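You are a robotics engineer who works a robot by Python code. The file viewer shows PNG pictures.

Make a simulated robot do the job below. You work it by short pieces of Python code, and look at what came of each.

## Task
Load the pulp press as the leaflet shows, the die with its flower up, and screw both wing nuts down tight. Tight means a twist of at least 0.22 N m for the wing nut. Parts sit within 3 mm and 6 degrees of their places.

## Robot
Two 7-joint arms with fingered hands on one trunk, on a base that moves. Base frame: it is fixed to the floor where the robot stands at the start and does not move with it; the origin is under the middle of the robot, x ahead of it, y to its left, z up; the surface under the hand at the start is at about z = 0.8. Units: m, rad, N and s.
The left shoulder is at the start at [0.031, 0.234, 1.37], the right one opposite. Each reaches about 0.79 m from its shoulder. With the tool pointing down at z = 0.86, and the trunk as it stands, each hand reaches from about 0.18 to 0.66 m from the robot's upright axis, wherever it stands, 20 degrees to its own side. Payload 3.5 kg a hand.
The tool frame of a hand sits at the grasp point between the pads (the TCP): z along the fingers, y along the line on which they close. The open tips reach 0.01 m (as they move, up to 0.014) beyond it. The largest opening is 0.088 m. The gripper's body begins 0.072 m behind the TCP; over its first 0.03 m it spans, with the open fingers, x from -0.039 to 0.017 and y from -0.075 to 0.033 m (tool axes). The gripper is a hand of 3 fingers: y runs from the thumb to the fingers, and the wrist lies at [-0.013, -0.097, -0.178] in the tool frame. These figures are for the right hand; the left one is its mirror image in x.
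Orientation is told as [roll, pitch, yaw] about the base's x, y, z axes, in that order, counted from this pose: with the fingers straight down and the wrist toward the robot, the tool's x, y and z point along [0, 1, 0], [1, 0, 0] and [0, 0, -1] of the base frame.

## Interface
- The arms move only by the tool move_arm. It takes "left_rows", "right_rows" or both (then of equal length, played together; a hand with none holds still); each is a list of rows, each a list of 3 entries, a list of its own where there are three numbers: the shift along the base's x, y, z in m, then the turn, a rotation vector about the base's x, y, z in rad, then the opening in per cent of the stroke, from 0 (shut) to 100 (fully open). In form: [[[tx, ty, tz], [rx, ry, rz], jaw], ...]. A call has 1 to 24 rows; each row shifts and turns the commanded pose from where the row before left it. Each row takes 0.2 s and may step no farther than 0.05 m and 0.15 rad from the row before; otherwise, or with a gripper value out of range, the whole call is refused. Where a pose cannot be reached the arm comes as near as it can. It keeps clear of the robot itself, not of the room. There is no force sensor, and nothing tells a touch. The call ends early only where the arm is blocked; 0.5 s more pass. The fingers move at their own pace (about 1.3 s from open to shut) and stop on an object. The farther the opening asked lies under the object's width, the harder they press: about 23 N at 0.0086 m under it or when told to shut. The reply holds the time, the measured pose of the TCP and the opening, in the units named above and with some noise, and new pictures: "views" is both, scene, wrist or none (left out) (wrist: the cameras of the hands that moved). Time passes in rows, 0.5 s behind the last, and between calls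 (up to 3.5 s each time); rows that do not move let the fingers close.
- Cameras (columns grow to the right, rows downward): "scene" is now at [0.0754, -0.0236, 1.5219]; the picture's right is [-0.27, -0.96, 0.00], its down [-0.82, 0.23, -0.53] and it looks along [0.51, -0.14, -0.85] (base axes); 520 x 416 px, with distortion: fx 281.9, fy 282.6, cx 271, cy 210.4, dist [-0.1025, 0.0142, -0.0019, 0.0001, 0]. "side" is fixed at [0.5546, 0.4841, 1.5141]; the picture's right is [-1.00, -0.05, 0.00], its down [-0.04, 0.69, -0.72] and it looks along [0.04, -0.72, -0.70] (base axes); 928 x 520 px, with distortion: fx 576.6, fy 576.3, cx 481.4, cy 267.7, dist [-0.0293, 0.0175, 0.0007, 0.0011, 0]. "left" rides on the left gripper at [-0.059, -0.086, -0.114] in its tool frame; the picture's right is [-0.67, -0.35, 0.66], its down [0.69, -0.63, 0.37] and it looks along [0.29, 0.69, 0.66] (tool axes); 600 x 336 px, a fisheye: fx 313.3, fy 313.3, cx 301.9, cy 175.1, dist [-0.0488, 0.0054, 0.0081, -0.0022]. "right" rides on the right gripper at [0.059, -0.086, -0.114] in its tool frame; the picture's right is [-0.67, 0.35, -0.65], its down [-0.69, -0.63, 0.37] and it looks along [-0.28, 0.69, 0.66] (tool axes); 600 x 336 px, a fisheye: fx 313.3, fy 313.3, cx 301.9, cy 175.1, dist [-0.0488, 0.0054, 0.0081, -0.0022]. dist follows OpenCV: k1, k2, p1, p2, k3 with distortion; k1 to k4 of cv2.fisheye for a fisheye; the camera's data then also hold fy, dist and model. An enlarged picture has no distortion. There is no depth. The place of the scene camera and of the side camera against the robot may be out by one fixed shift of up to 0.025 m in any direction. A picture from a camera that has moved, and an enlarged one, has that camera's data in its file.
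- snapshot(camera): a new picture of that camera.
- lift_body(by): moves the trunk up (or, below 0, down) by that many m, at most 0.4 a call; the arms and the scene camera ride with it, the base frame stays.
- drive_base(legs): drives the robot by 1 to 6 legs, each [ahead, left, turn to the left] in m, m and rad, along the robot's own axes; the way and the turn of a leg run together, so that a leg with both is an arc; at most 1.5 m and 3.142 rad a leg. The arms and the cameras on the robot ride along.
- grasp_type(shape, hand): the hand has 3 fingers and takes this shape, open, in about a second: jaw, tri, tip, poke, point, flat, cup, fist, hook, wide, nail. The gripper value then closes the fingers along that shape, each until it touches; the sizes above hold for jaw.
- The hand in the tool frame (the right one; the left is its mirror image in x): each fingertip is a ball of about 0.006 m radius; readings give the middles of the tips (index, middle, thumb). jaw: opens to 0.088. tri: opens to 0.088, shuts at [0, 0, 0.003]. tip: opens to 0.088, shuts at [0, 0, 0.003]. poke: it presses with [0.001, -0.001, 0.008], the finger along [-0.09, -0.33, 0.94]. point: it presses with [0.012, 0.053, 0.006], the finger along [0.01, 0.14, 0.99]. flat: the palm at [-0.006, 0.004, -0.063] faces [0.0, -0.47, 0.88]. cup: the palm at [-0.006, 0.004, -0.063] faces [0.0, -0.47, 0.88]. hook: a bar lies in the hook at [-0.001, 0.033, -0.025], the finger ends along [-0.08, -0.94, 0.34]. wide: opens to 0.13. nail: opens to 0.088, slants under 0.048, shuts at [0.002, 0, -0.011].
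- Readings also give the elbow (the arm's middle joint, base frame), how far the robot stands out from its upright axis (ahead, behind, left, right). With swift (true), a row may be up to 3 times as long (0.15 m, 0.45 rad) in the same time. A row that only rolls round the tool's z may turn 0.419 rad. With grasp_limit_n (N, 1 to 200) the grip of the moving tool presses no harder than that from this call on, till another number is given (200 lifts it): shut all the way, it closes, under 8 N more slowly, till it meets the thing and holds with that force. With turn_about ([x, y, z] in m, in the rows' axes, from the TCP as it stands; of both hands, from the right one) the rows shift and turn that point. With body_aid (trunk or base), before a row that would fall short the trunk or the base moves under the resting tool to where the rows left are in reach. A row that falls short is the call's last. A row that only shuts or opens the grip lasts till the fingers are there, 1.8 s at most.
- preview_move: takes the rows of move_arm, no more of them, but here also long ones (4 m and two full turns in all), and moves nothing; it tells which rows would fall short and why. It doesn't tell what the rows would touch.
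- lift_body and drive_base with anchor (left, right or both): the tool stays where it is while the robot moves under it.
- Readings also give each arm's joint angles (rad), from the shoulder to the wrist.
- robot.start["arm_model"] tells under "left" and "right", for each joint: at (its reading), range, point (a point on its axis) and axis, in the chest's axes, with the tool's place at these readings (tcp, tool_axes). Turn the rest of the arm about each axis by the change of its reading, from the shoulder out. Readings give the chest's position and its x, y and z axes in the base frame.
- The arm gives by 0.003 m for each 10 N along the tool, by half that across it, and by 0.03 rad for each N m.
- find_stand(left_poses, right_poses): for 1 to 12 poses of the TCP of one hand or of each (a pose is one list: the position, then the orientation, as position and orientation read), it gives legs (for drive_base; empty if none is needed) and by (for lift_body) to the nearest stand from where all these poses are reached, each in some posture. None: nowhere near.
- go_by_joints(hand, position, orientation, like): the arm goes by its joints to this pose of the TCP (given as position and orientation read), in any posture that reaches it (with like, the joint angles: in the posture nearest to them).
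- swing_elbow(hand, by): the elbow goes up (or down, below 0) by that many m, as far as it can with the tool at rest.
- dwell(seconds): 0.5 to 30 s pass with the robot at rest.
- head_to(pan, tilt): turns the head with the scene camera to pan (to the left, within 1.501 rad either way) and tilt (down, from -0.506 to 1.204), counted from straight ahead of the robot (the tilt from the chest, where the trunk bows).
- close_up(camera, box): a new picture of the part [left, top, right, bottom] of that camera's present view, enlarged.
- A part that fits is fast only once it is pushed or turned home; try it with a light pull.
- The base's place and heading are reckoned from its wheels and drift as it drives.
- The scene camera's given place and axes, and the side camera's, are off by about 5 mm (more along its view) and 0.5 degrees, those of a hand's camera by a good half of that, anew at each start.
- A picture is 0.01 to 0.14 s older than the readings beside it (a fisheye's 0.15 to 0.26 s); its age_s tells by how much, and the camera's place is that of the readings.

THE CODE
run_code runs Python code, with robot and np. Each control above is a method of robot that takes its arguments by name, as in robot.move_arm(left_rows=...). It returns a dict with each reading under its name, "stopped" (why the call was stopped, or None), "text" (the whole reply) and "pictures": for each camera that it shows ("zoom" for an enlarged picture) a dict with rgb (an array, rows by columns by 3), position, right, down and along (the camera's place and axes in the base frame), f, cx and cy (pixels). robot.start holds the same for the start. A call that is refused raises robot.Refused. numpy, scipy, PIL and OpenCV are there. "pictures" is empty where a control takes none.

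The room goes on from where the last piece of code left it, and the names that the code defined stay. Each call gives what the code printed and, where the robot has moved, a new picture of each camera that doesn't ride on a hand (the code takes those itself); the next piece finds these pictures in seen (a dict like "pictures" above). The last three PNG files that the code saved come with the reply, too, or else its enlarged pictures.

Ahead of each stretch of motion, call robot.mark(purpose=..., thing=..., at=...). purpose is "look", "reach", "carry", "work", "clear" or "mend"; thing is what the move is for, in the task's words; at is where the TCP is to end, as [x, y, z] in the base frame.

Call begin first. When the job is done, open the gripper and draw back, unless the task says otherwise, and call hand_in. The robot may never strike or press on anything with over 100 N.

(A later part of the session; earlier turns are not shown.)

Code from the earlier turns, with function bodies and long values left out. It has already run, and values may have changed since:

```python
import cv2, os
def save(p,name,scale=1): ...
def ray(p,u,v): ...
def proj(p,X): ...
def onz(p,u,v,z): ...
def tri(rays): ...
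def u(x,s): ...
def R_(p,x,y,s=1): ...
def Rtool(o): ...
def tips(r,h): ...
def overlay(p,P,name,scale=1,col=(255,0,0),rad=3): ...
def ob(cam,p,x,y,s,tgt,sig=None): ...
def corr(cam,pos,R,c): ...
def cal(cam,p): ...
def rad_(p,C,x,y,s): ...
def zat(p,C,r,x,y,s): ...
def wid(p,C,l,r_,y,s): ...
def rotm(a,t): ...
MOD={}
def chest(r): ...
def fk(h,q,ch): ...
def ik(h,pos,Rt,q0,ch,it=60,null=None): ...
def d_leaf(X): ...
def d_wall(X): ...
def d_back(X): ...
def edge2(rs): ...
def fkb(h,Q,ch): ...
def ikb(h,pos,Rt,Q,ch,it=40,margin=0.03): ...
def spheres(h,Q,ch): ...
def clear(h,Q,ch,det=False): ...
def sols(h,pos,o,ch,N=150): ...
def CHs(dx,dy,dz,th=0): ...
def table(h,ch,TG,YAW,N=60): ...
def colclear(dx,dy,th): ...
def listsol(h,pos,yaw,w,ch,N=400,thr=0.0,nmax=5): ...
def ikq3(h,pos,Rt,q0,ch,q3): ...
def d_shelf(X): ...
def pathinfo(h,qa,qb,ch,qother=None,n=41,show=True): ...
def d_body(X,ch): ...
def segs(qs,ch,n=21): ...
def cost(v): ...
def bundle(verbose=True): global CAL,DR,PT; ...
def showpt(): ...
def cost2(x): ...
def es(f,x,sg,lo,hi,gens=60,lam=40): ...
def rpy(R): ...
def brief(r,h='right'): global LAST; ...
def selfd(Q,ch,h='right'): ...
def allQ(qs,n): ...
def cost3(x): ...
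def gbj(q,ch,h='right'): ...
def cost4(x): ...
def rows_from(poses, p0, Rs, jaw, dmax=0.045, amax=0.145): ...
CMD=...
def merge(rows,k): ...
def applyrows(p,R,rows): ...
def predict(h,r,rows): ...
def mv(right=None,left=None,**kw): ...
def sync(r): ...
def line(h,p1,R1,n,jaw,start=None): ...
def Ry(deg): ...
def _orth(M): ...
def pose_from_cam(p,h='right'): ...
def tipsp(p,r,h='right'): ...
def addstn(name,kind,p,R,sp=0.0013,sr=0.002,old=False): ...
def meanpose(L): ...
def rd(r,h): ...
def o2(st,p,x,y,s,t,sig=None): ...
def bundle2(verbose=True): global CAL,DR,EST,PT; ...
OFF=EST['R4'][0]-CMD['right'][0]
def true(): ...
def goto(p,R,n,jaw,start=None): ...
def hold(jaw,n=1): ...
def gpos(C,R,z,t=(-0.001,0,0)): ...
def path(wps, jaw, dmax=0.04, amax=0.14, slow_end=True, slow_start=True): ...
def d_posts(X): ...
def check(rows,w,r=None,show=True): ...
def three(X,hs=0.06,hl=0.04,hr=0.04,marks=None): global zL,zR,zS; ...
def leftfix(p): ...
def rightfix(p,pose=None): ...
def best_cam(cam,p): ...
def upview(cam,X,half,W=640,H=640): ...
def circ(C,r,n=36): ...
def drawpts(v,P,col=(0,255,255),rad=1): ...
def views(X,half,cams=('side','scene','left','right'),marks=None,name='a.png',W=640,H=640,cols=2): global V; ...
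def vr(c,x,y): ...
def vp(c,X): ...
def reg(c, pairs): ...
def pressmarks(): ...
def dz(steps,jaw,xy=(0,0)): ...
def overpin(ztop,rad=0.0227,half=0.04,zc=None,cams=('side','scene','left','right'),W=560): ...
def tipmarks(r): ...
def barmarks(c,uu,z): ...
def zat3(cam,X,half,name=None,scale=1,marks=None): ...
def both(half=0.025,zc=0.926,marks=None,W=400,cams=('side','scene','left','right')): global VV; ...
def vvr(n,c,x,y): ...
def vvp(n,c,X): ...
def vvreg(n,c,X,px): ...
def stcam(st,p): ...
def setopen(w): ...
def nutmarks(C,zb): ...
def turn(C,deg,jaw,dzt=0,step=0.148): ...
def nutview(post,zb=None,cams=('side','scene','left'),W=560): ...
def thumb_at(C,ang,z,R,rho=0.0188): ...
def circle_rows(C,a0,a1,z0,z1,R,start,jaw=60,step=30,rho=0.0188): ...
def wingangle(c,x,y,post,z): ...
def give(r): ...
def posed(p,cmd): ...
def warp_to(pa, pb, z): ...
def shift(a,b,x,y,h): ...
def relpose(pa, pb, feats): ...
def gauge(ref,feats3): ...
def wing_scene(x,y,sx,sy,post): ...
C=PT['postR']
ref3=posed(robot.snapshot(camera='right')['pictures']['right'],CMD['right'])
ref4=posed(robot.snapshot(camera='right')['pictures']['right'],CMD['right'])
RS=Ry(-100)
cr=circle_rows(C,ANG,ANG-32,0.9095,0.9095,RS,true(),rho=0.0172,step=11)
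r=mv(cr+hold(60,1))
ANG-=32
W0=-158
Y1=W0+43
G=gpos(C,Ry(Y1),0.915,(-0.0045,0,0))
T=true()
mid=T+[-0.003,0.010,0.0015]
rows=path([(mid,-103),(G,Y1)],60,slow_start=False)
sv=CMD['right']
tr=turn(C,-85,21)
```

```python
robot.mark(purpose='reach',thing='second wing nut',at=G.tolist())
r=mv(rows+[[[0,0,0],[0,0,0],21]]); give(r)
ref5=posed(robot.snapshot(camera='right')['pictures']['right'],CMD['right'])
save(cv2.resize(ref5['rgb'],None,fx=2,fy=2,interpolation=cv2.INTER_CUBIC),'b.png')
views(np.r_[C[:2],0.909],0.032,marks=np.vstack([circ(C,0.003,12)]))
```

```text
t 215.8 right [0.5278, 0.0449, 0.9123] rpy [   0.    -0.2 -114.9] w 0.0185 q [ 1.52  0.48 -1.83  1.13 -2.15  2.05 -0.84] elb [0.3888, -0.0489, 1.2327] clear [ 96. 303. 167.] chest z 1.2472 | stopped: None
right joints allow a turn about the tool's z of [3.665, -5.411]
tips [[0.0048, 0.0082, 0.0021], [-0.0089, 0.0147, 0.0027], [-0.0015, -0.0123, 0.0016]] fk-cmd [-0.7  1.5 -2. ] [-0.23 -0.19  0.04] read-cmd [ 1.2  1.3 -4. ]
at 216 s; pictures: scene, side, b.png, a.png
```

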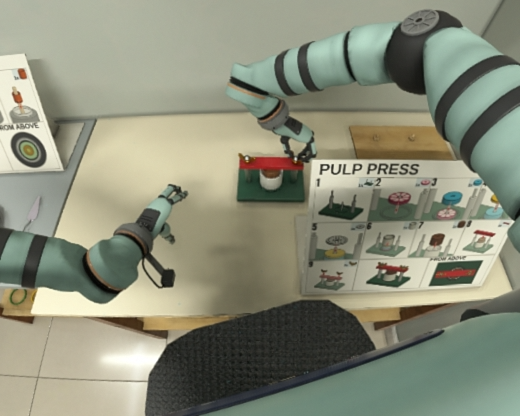

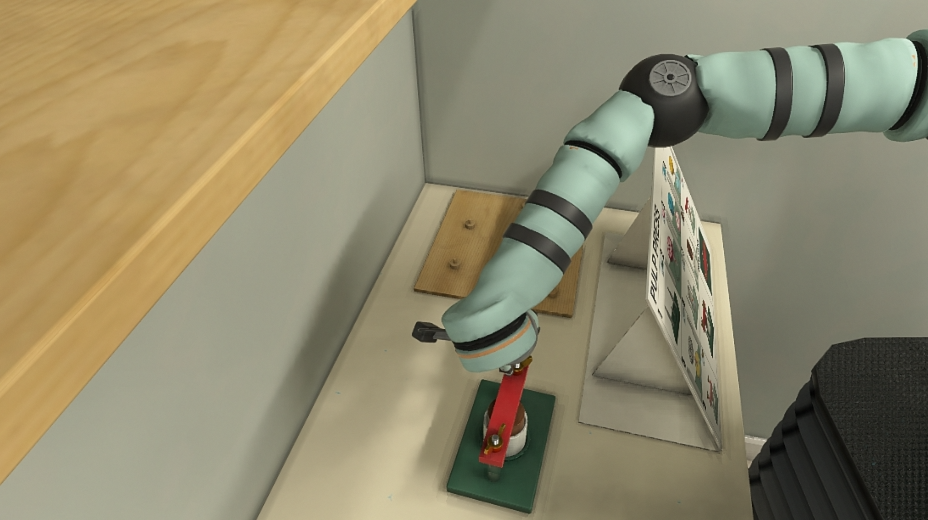

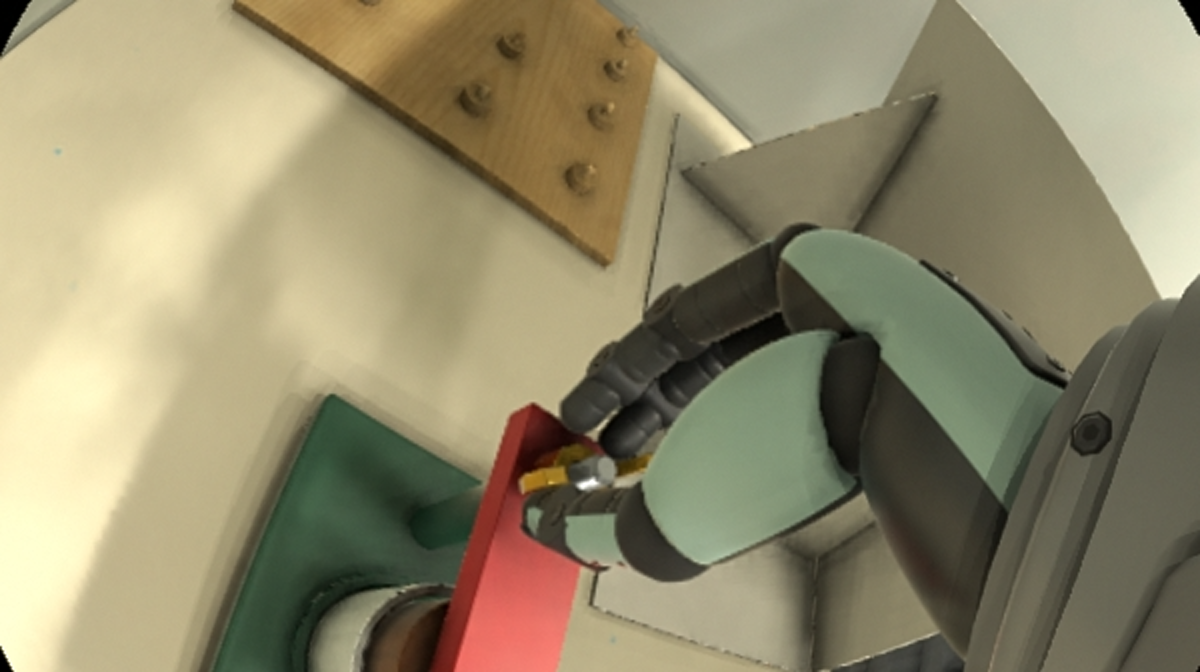

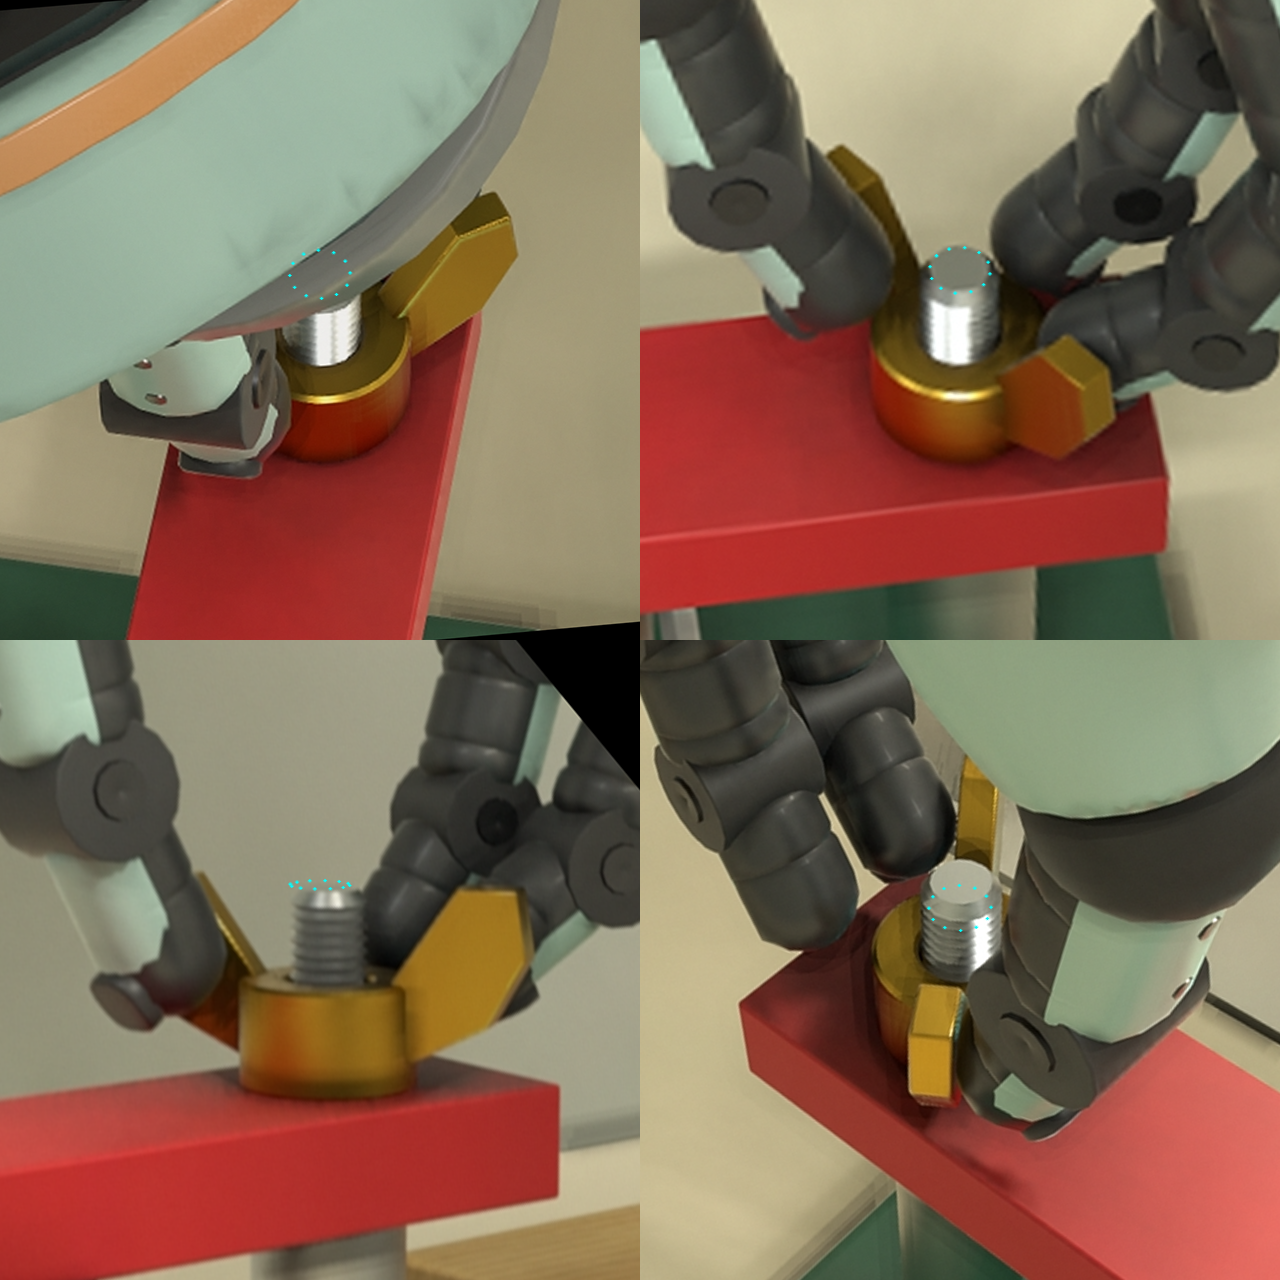

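```python
def stroke(deg,sh=(0,0,0),tx=0.0,step=0.09):
    rows=turn(C,deg,21,step=step); n=len(rows)
    for i,(row,(p,R)) in enumerate(zip(rows,applyrows(*CMD['right'],rows))):
        row[0]=(np.array(row[0])+R[:,0]*tx/n+(np.array(sh)/2 if i<2 else 0)).tolist()
    return rows
rows=stroke(-42,(-0.0011,-0.0006,0.0003),0.0008)
robot.mark(purpose='work',thing='second wing nut',at=(applyrows(*CMD['right'],rows)[-1][0]+OFF).tolist())
r=mv(rows+hold(21,1)); give(r)
cur5=posed(robot.snapshot(camera='right')['pictures']['right'],CMD['right'])
save(cv2.resize(np.vstack([warp_to(ref5,cur5,0.805),cur5['rgb']]),None,fx=2,fy=2,interpolation=cv2.INTER_CUBIC),'b.png')
views(np.r_[C[:2],0.909],0.032,marks=np.vstack([circ(C,0.003,12)]))
```

```text
t 218.3 right [0.5256, 0.0404, 0.9118] rpy [   0.2   -0.2 -156.4] w 0.0159 q [ 1.42  0.46 -1.71  0.83 -1.97  2.2  -0.53] elb [0.3826, -0.0505, 1.2076] clear [ 94. 303. 142.] chest z 1.2472 | stopped: None
right joints allow a turn about the tool's z of [2.967, -6.109]
tips [[0.0046, 0.0147, 0.0046], [-0.0091, 0.017, 0.0037], [-0.0019, -0.0185, 0.0032]] fk-cmd [-0.3  0.  -1.9] [-0.41 -0.06  0.6 ] read-cmd [ 1.9  0.3 -4.8]
at 218 s; pictures: scene, side, b.png, a.png
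```

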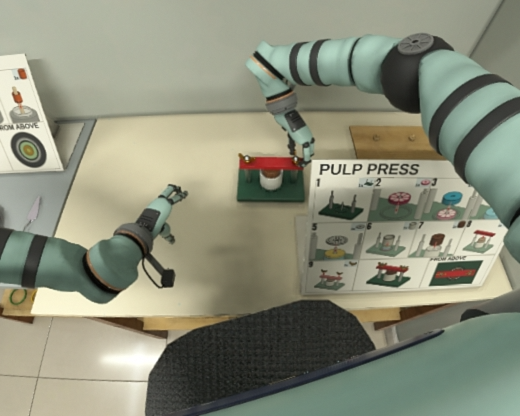

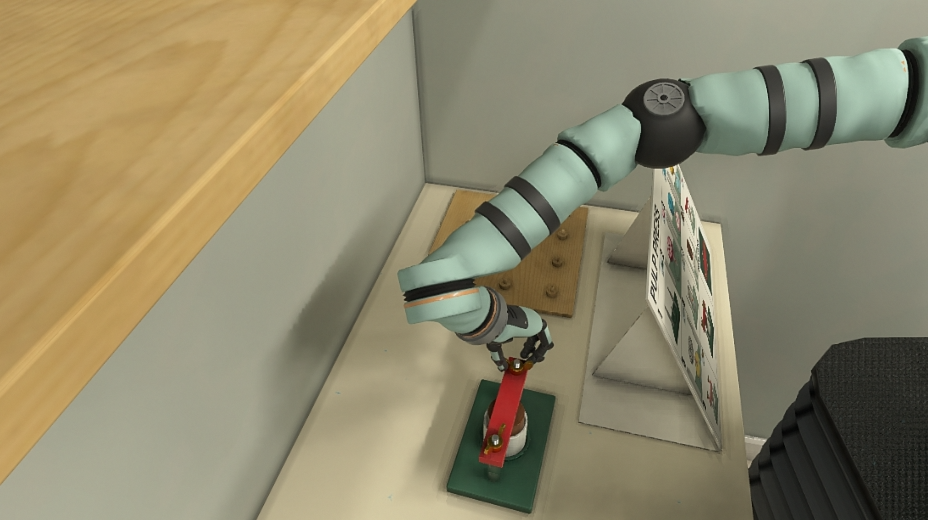

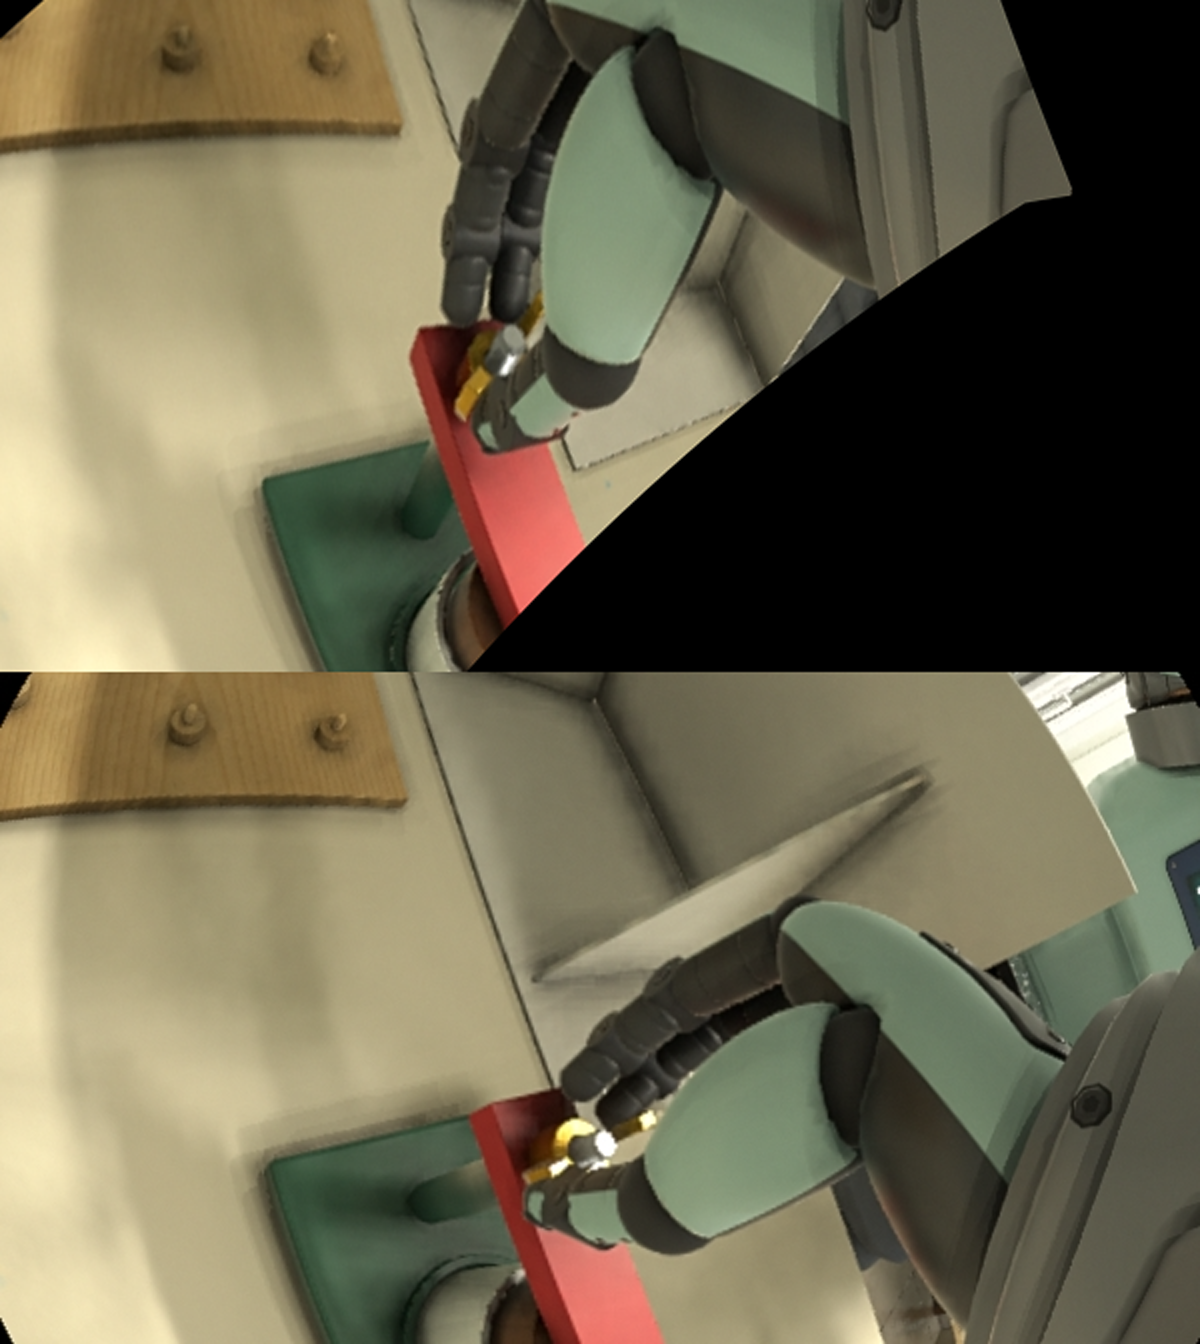

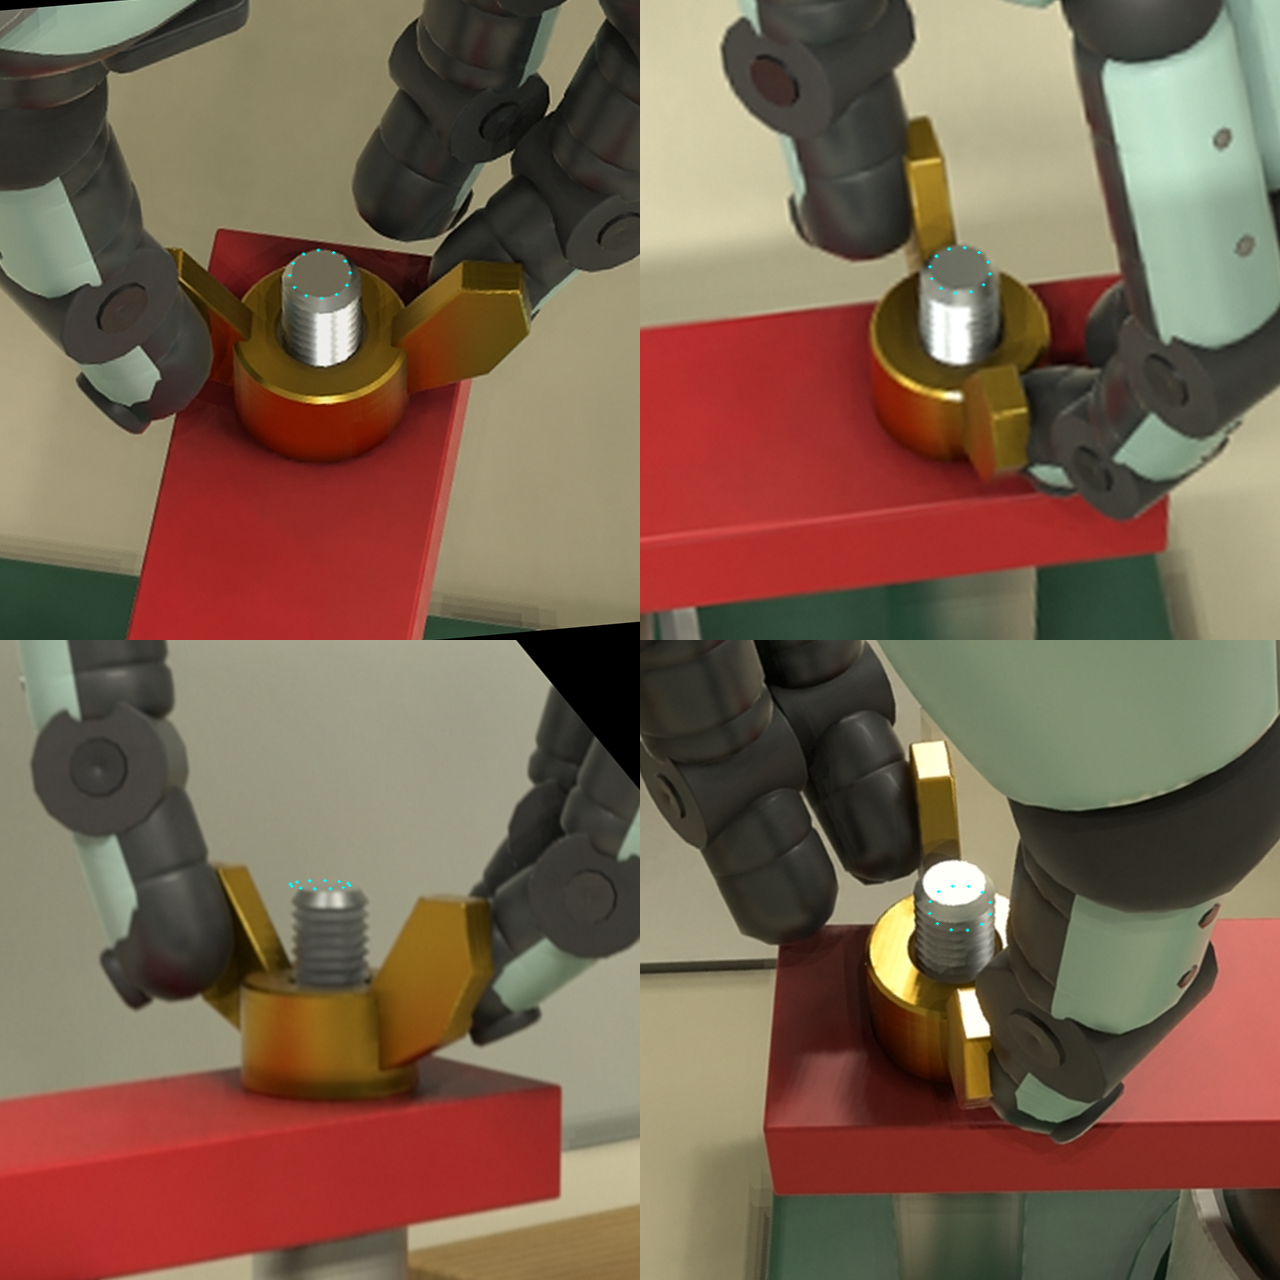

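```python
reg('side',[(C,(322,274))]); print(wingangle('side',492,278,'postR',0.917),wing_scene(996,390,960,267,'postR'))
FE5=[(201,64,8,0.807),(94,26,8,0.812),(167,31,8,0.812),(136,247,8,0.815),(40,68,6,0.807),(301,236,6,0.9165)]
FE5=[(201,64,8,0.807),(94,28,8,0.812),(167,33,8,0.812),(136,247,8,0.815)]
print('vs ref5'); relpose(ref5,cur5,FE5)
print('vs ref4'); relpose(ref4,cur5,FE5+[(269,152,8,0.802)])
print('ref3->ref5'); sv=CMD['right']; relpose(ref3,ref5,[(303,130,8,0.807),(238,50,8,0.812),(290,90,8,0.812),(166,199,8,0.815),(29,76,5,0.801),(344,85,7,0.802)])
```

```text
(np.float64(174.3), np.float64(0.0169)) (np.float64(171.2), np.float64(0.0166))
vs ref5
(201, 64) [2.2 0.3] 0.96 [ 0.429 -0.132  0.807]
(94, 28) [1.8 1.1] 0.84 [ 0.535 -0.192  0.812]
(167, 33) [2.8 1.4] 0.8 [ 0.457 -0.175  0.812]
(136, 247) [-1.3  1.4] 0.95 [0.568 0.008 0.815]
shift mm, turn deg [-2.63 -0.94 -0.48 -0.13 -0.55  0.9 ] sd [0.27 0.23 0.61 0.13 0.11 0.06] res [-0.   1.   0.2 -0.5 -0.6 -0.4  0.2 -0.1]
vs ref4
(201, 64) [-0.1 -0.4] 0.97 [ 0.429 -0.132  0.807]
(94, 28) [ 0.2 -1.6] 0.94 [ 0.535 -0.192  0.812]
(167, 33) [ 0.2 -0.6] 0.93 [ 0.457 -0.175  0.812]
(136, 247) [ 0.4 -2.8] 0.98 [0.568 0.008 0.815]
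(269, 152) [-0.6 -0.9] 0.97 [ 0.396 -0.019  0.802]
shift mm, turn deg [ 1.61  1.47 -0.01 -0.    0.38  0.  ] sd [0.24 0.21 0.48 0.1  0.1  0.05] res [-0.  -0.4  0.4  0.4 -0.  -0.1 -0.2  0.3 -0.  -0.2]
ref3->ref5
(303, 130) [-4. -4.] 0.37 [ 0.431 -0.134  0.807]
(238, 50) [ 0.2 -0.2] 0.85 [ 0.538 -0.194  0.812]
(290, 90) [ 0.5 -0.3] 0.83 [ 0.459 -0.179  0.812]
(166, 199) [1.2 0.2] 0.99 [0.567 0.007 0.815]
(29, 76) [-0.2  0.3] 0.98 [ 0.721 -0.05   0.801]
(344, 85) [ 0.2 -0.9] 0.96 [ 0.344 -0.282  0.802]
shift mm, turn deg [ 1.63  0.77  2.25  0.46  0.28 -0.48] sd [0.25 0.2  0.4  0.09 0.07 0.04] res [ 3.1  2.8 -0.7 -0.7 -1.3 -0.8 -0.5 -0.6  0.5  0.2 -1.2 -0.7]
at 218 s; pictures: none, as the robot has not moved
```

```python
rows=stroke(-24,(0,0,0),0.0006)
robot.mark(purpose='work',thing='second wing nut',at=(applyrows(*CMD['right'],rows)[-1][0]+OFF).tolist())
r=mv(rows+hold(21,1)); give(r)
cur6=posed(robot.snapshot(camera='right')['pictures']['right'],CMD['right'])
views(np.r_[C[:2],0.909],0.032,marks=np.vstack([circ(C,0.003,12)]))
```

```text
t 220.1 right [0.5234, 0.0406, 0.9116] rpy [   0.2    0.1 -179.8] w 0.0191 q [ 1.33  0.52 -1.52  0.8  -1.93  2.19 -0.21] elb [0.3769, -0.0738, 1.1886] clear [ 79. 302. 142.] chest z 1.247 | stopped: None
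right joints allow a turn about the tool's z of [2.618, -6.283]
tips [[0.0046, 0.0147, 0.0046], [-0.0091, 0.017, 0.0037], [-0.0024, -0.0189, 0.0018]] fk-cmd [-0.9  0.3 -3.2] [-0.36 -0.13  1.2 ] read-cmd [ 1.9  1.1 -5. ]
at 220 s; pictures: scene, side, a.png
```

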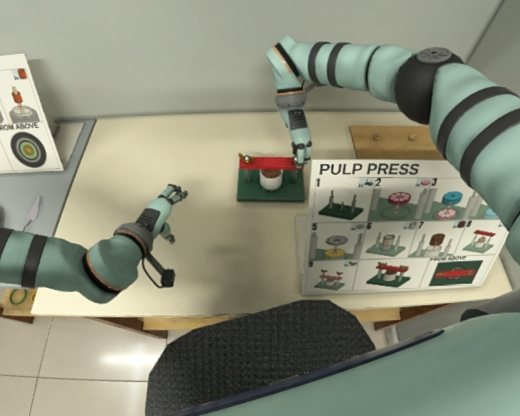

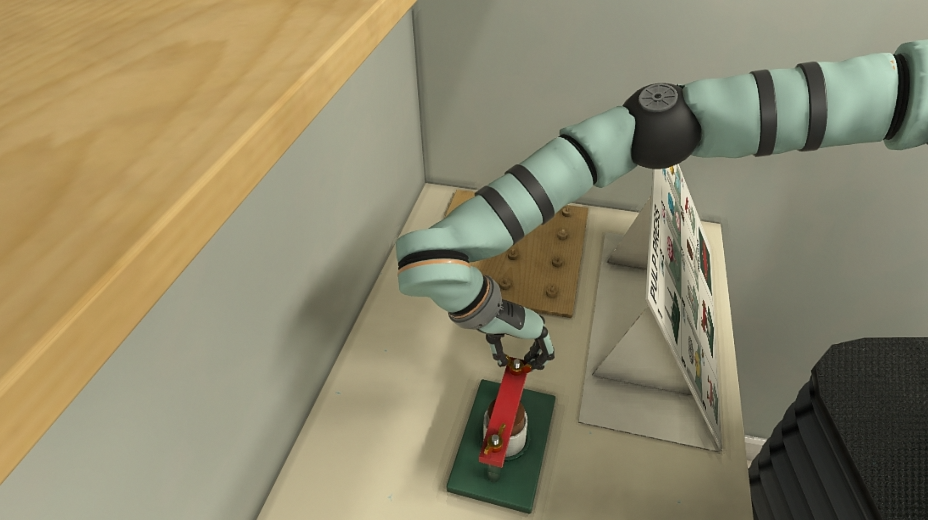

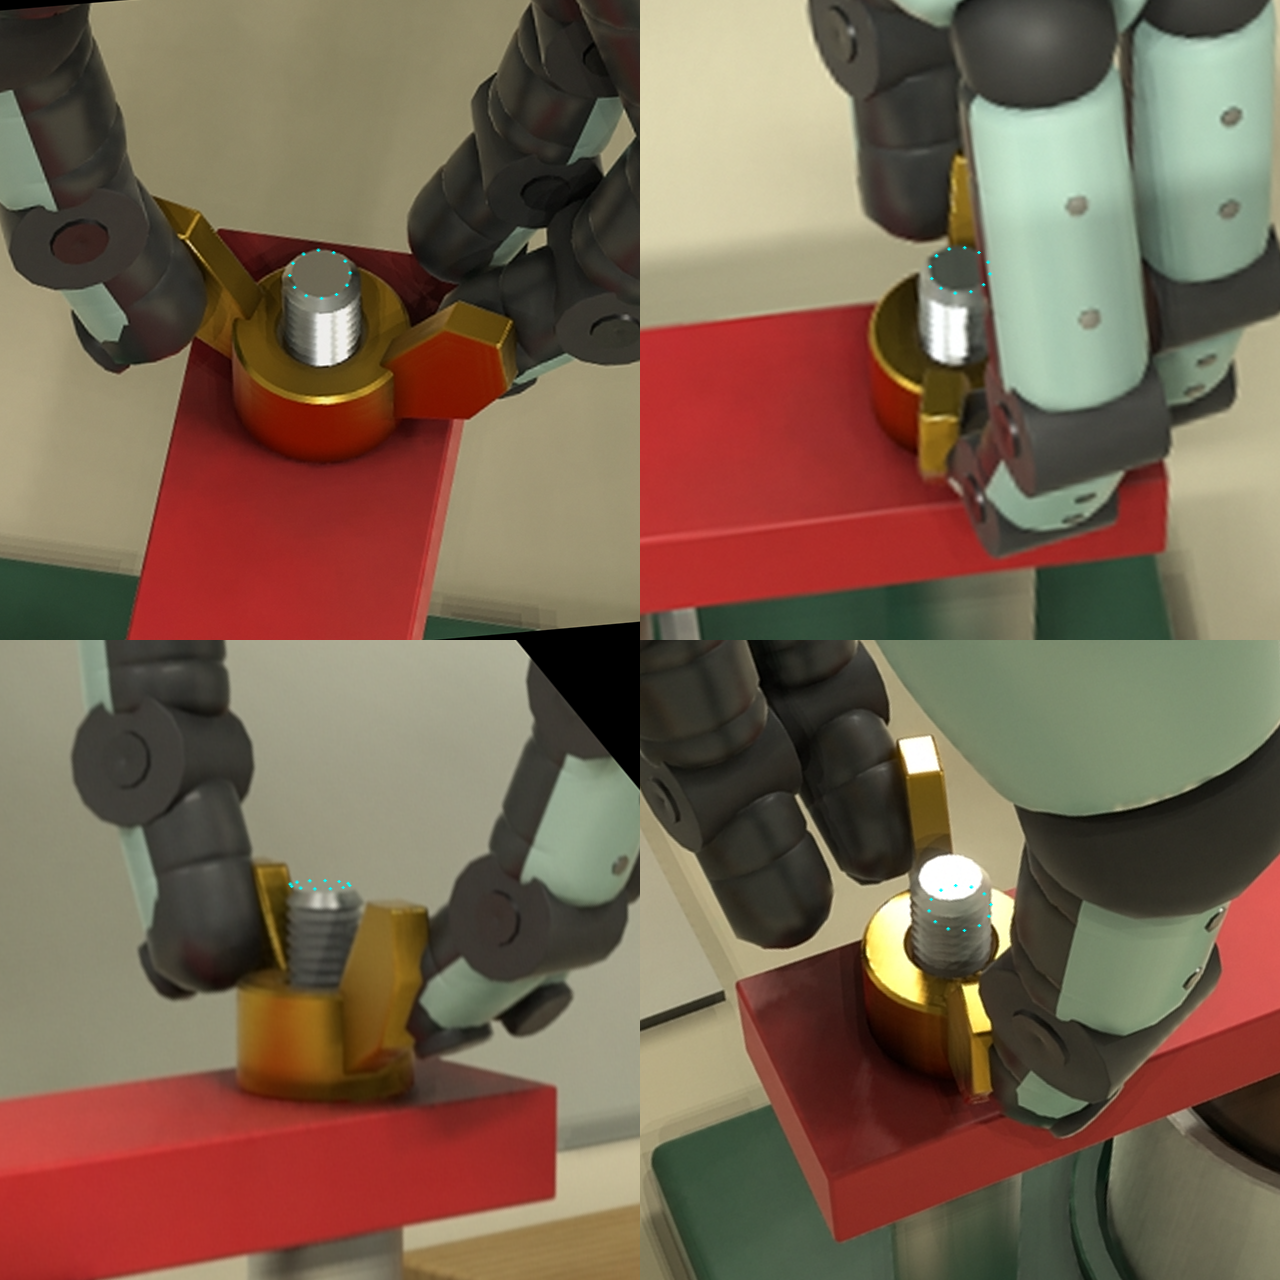

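```python
reg('side',[(C,(322,274))]); print(wingangle('side',478,322,'postR',0.917))
r=robot.dwell(seconds=0.5); LAST=r; give(r); print(np.degrees(r['right_orientation']))
tr=turn(C,-75,21); Q=check(tr,0.03); print(robot.preview_move(right_rows=tr)['text'])
```

```text
(np.float64(154.9), np.float64(0.0166))
tips [[0.0046, 0.0147, 0.0046], [-0.0091, 0.017, 0.0037], [-0.0024, -0.0183, 0.0034]] fk-cmd [-0.6  0.3 -2.8] [-0.3  -0.19  1.17] read-cmd [ 1.9  1.1 -5. ]
[   0.2292    0.1146 -179.7942]
0 [0.52  0.04  0.914] [ 1.3   0.55 -1.44  0.83 -1.91  2.15 -0.06] [ 74. 299. 140.] post 7 left 242
1 [0.519 0.04  0.914] [ 1.26  0.59 -1.36  0.86 -1.88  2.11  0.1 ] [ 68. 285. 139.] post 7 left 236
2 [0.518 0.041 0.914] [ 1.21  0.62 -1.28  0.91 -1.86  2.04  0.27] [ 61. 270. 141.] post 7 left 231
3 [0.518 0.041 0.914] [ 1.16  0.66 -1.2   0.97 -1.84  1.97  0.45] [ 54. 254. 145.] post 7 left 227
4 [0.517 0.042 0.914] [ 1.11  0.7  -1.12  1.03 -1.82  1.9   0.63] [ 46. 239. 150.] post 7 left 223
5 [0.517 0.043 0.914] [ 1.05  0.73 -1.05  1.1  -1.81  1.81  0.82] [ 38. 223. 157.] post 7 left 220
6 [0.516 0.044 0.914] [ 0.99  0.76 -0.98  1.18 -1.81  1.72  1.  ] [ 28. 209. 166.] post 7 left 219
7 [0.516 0.044 0.914] [ 0.93  0.78 -0.91  1.25 -1.82  1.63  1.19] [ 18. 196. 177.] post 7 left 218
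8 [0.516 0.045 0.914] [ 0.88  0.8  -0.85  1.33 -1.84  1.54  1.37] [  9. 183. 188.] post 7 left 218
every row is in reach
right fingertips at the last pose, as now bent (base frame): [[0.509, 0.058, 0.908], [0.522, 0.063, 0.908], [0.524, 0.028, 0.909]]
at 221 s; pictures: scene, side
```

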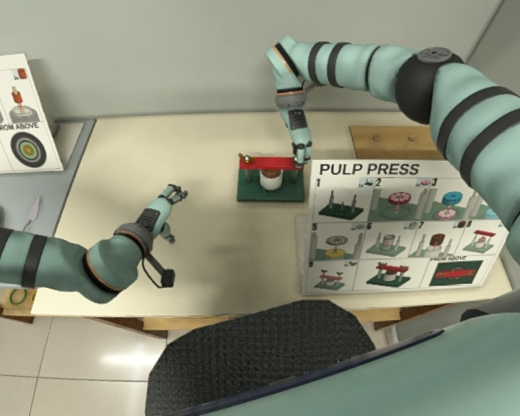

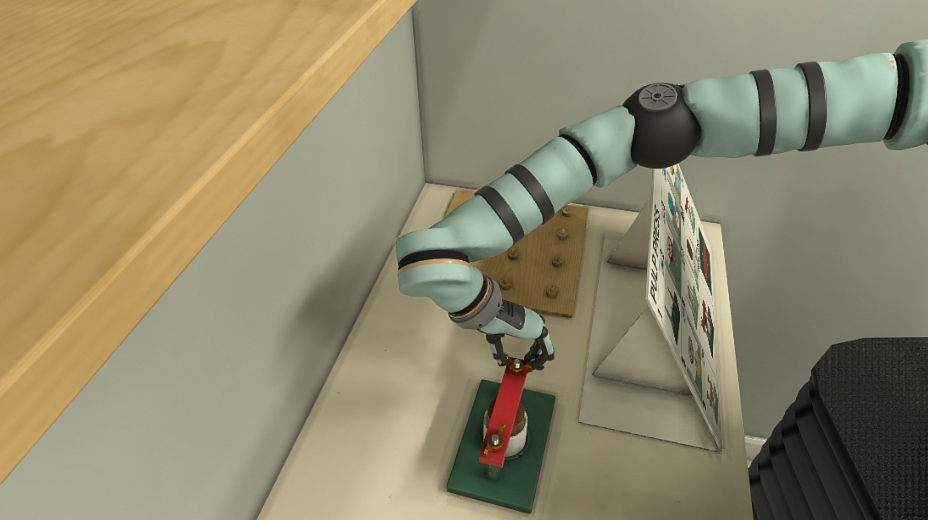

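```python
rows=stroke(-16,(0,0,0),0.0,step=0.075)
robot.mark(purpose='work',thing='second wing nut',at=(applyrows(*CMD['right'],rows)[-1][0]+OFF).tolist())
r=mv(rows+hold(21,2)); give(r)
cur7=posed(robot.snapshot(camera='right')['pictures']['right'],CMD['right'])
views(np.r_[C[:2],0.909],0.032,marks=np.vstack([circ(C,0.003,12)]))
```

```text
t 222.4 right [0.5211, 0.0393, 0.912] rpy [  0.5  -0.1 164.8] w 0.0172 q [ 1.27  0.58 -1.39  0.85 -1.87  2.12  0.07] elb [0.3734, -0.095, 1.1808] clear [ 70. 289. 137.] chest z 1.2472 | stopped: None
right joints allow a turn about the tool's z of [2.269, -6.283]
tips [[0.0046, 0.0147, 0.0046], [-0.0104, 0.0169, 0.0039], [-0.0024, -0.0183, 0.0034]] fk-cmd [ 0.9  0.2 -2.4] [-0.31  0.14  1.76] read-cmd [ 1.2 -0.7 -4.6]
at 222 s; pictures: scene, side, a.png
```

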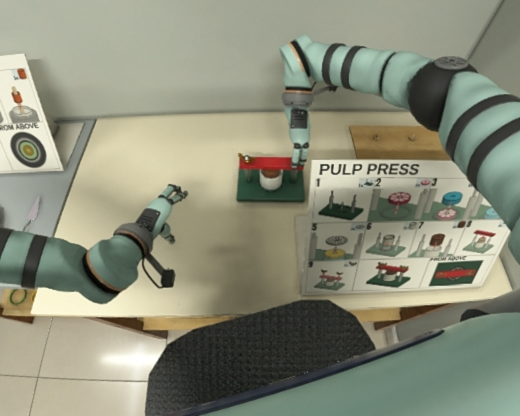

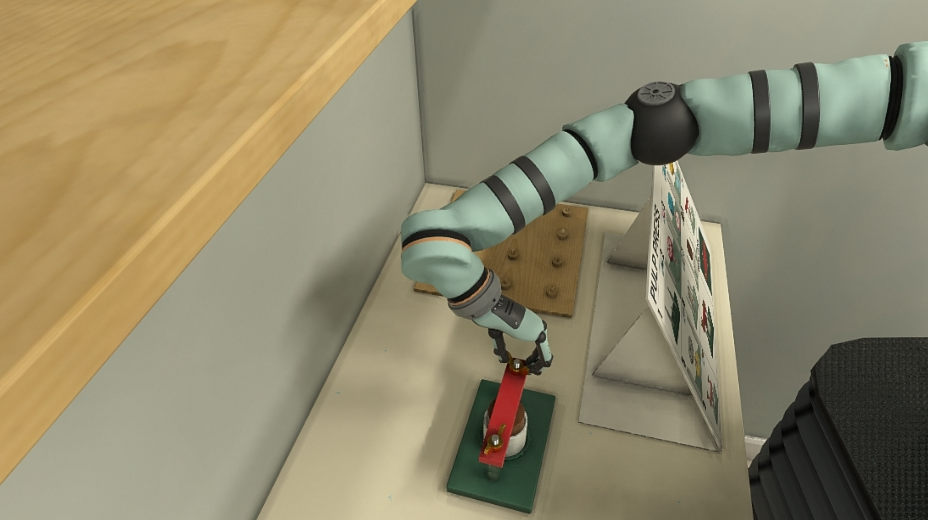

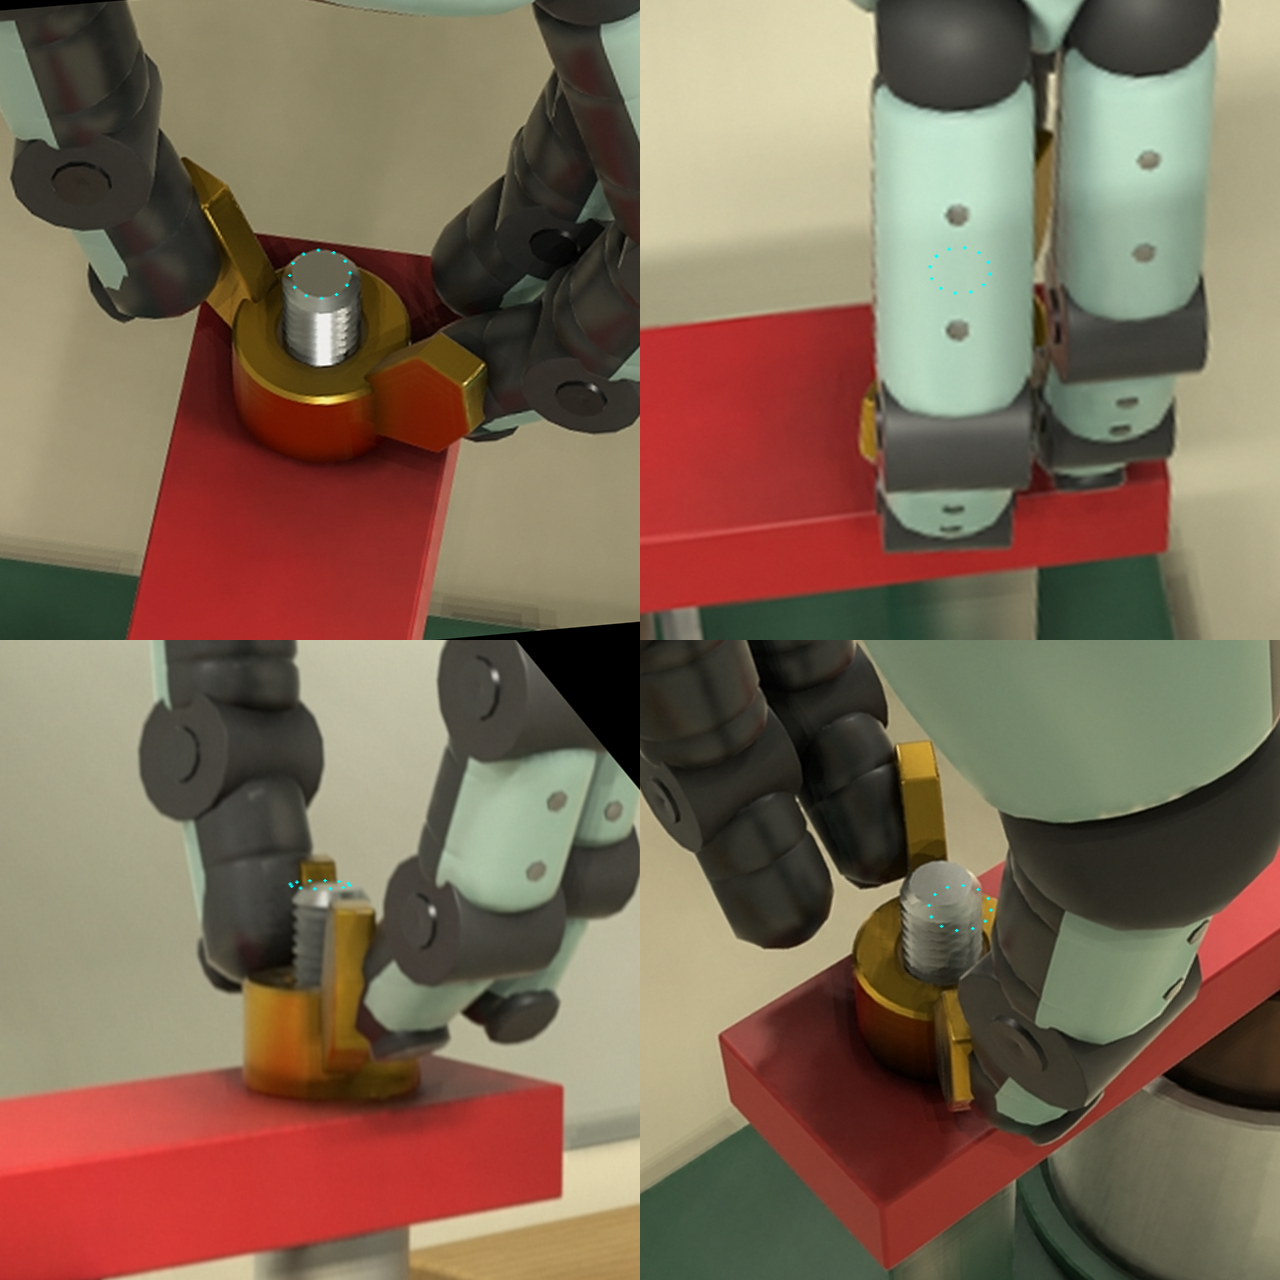

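```python
reg('side',[(C,(322,274))]); print(wingangle('side',455,352,'postR',0.917))
rows=stroke(18,(0,0,0),-0.0012,step=0.11)
robot.mark(purpose='clear',thing='second wing nut',at=(applyrows(*CMD['right'],rows)[-1][0]+OFF).tolist())
r=mv(rows+hold(21,2)); give(r)
cur8=posed(robot.snapshot(camera='right')['pictures']['right'],CMD['right'])
views(np.r_[C[:2],0.909],0.032,marks=np.vstack([circ(C,0.003,12)]))
save(cv2.resize(np.vstack([warp_to(cur6,cur8,0.805),cur8['rgb']]),None,fx=2,fy=2,interpolation=cv2.INTER_CUBIC),'b.png')
```

```text
(np.float64(139.8), np.float64(0.0164))
t 223.9 right [0.5246, 0.0428, 0.9116] rpy [   0.2    0.1 -178.1] w 0.0157 q [ 1.34  0.51 -1.54  0.8  -1.92  2.19 -0.23] elb [0.3804, -0.0718, 1.1931] clear [ 82. 304. 142.] chest z 1.2478 | stopped: None
right joints allow a turn about the tool's z of [2.618, -6.283]
tips [[0.0046, 0.0147, 0.0046], [-0.0109, 0.0151, 0.0028], [0.0041, -0.0151, 0.0029]] fk-cmd [ 1.1  3.  -2.6] [-0.27 -0.2   0.91] read-cmd [ 2.8  2.1 -5. ]
at 224 s; pictures: scene, side, a.png, b.png
```

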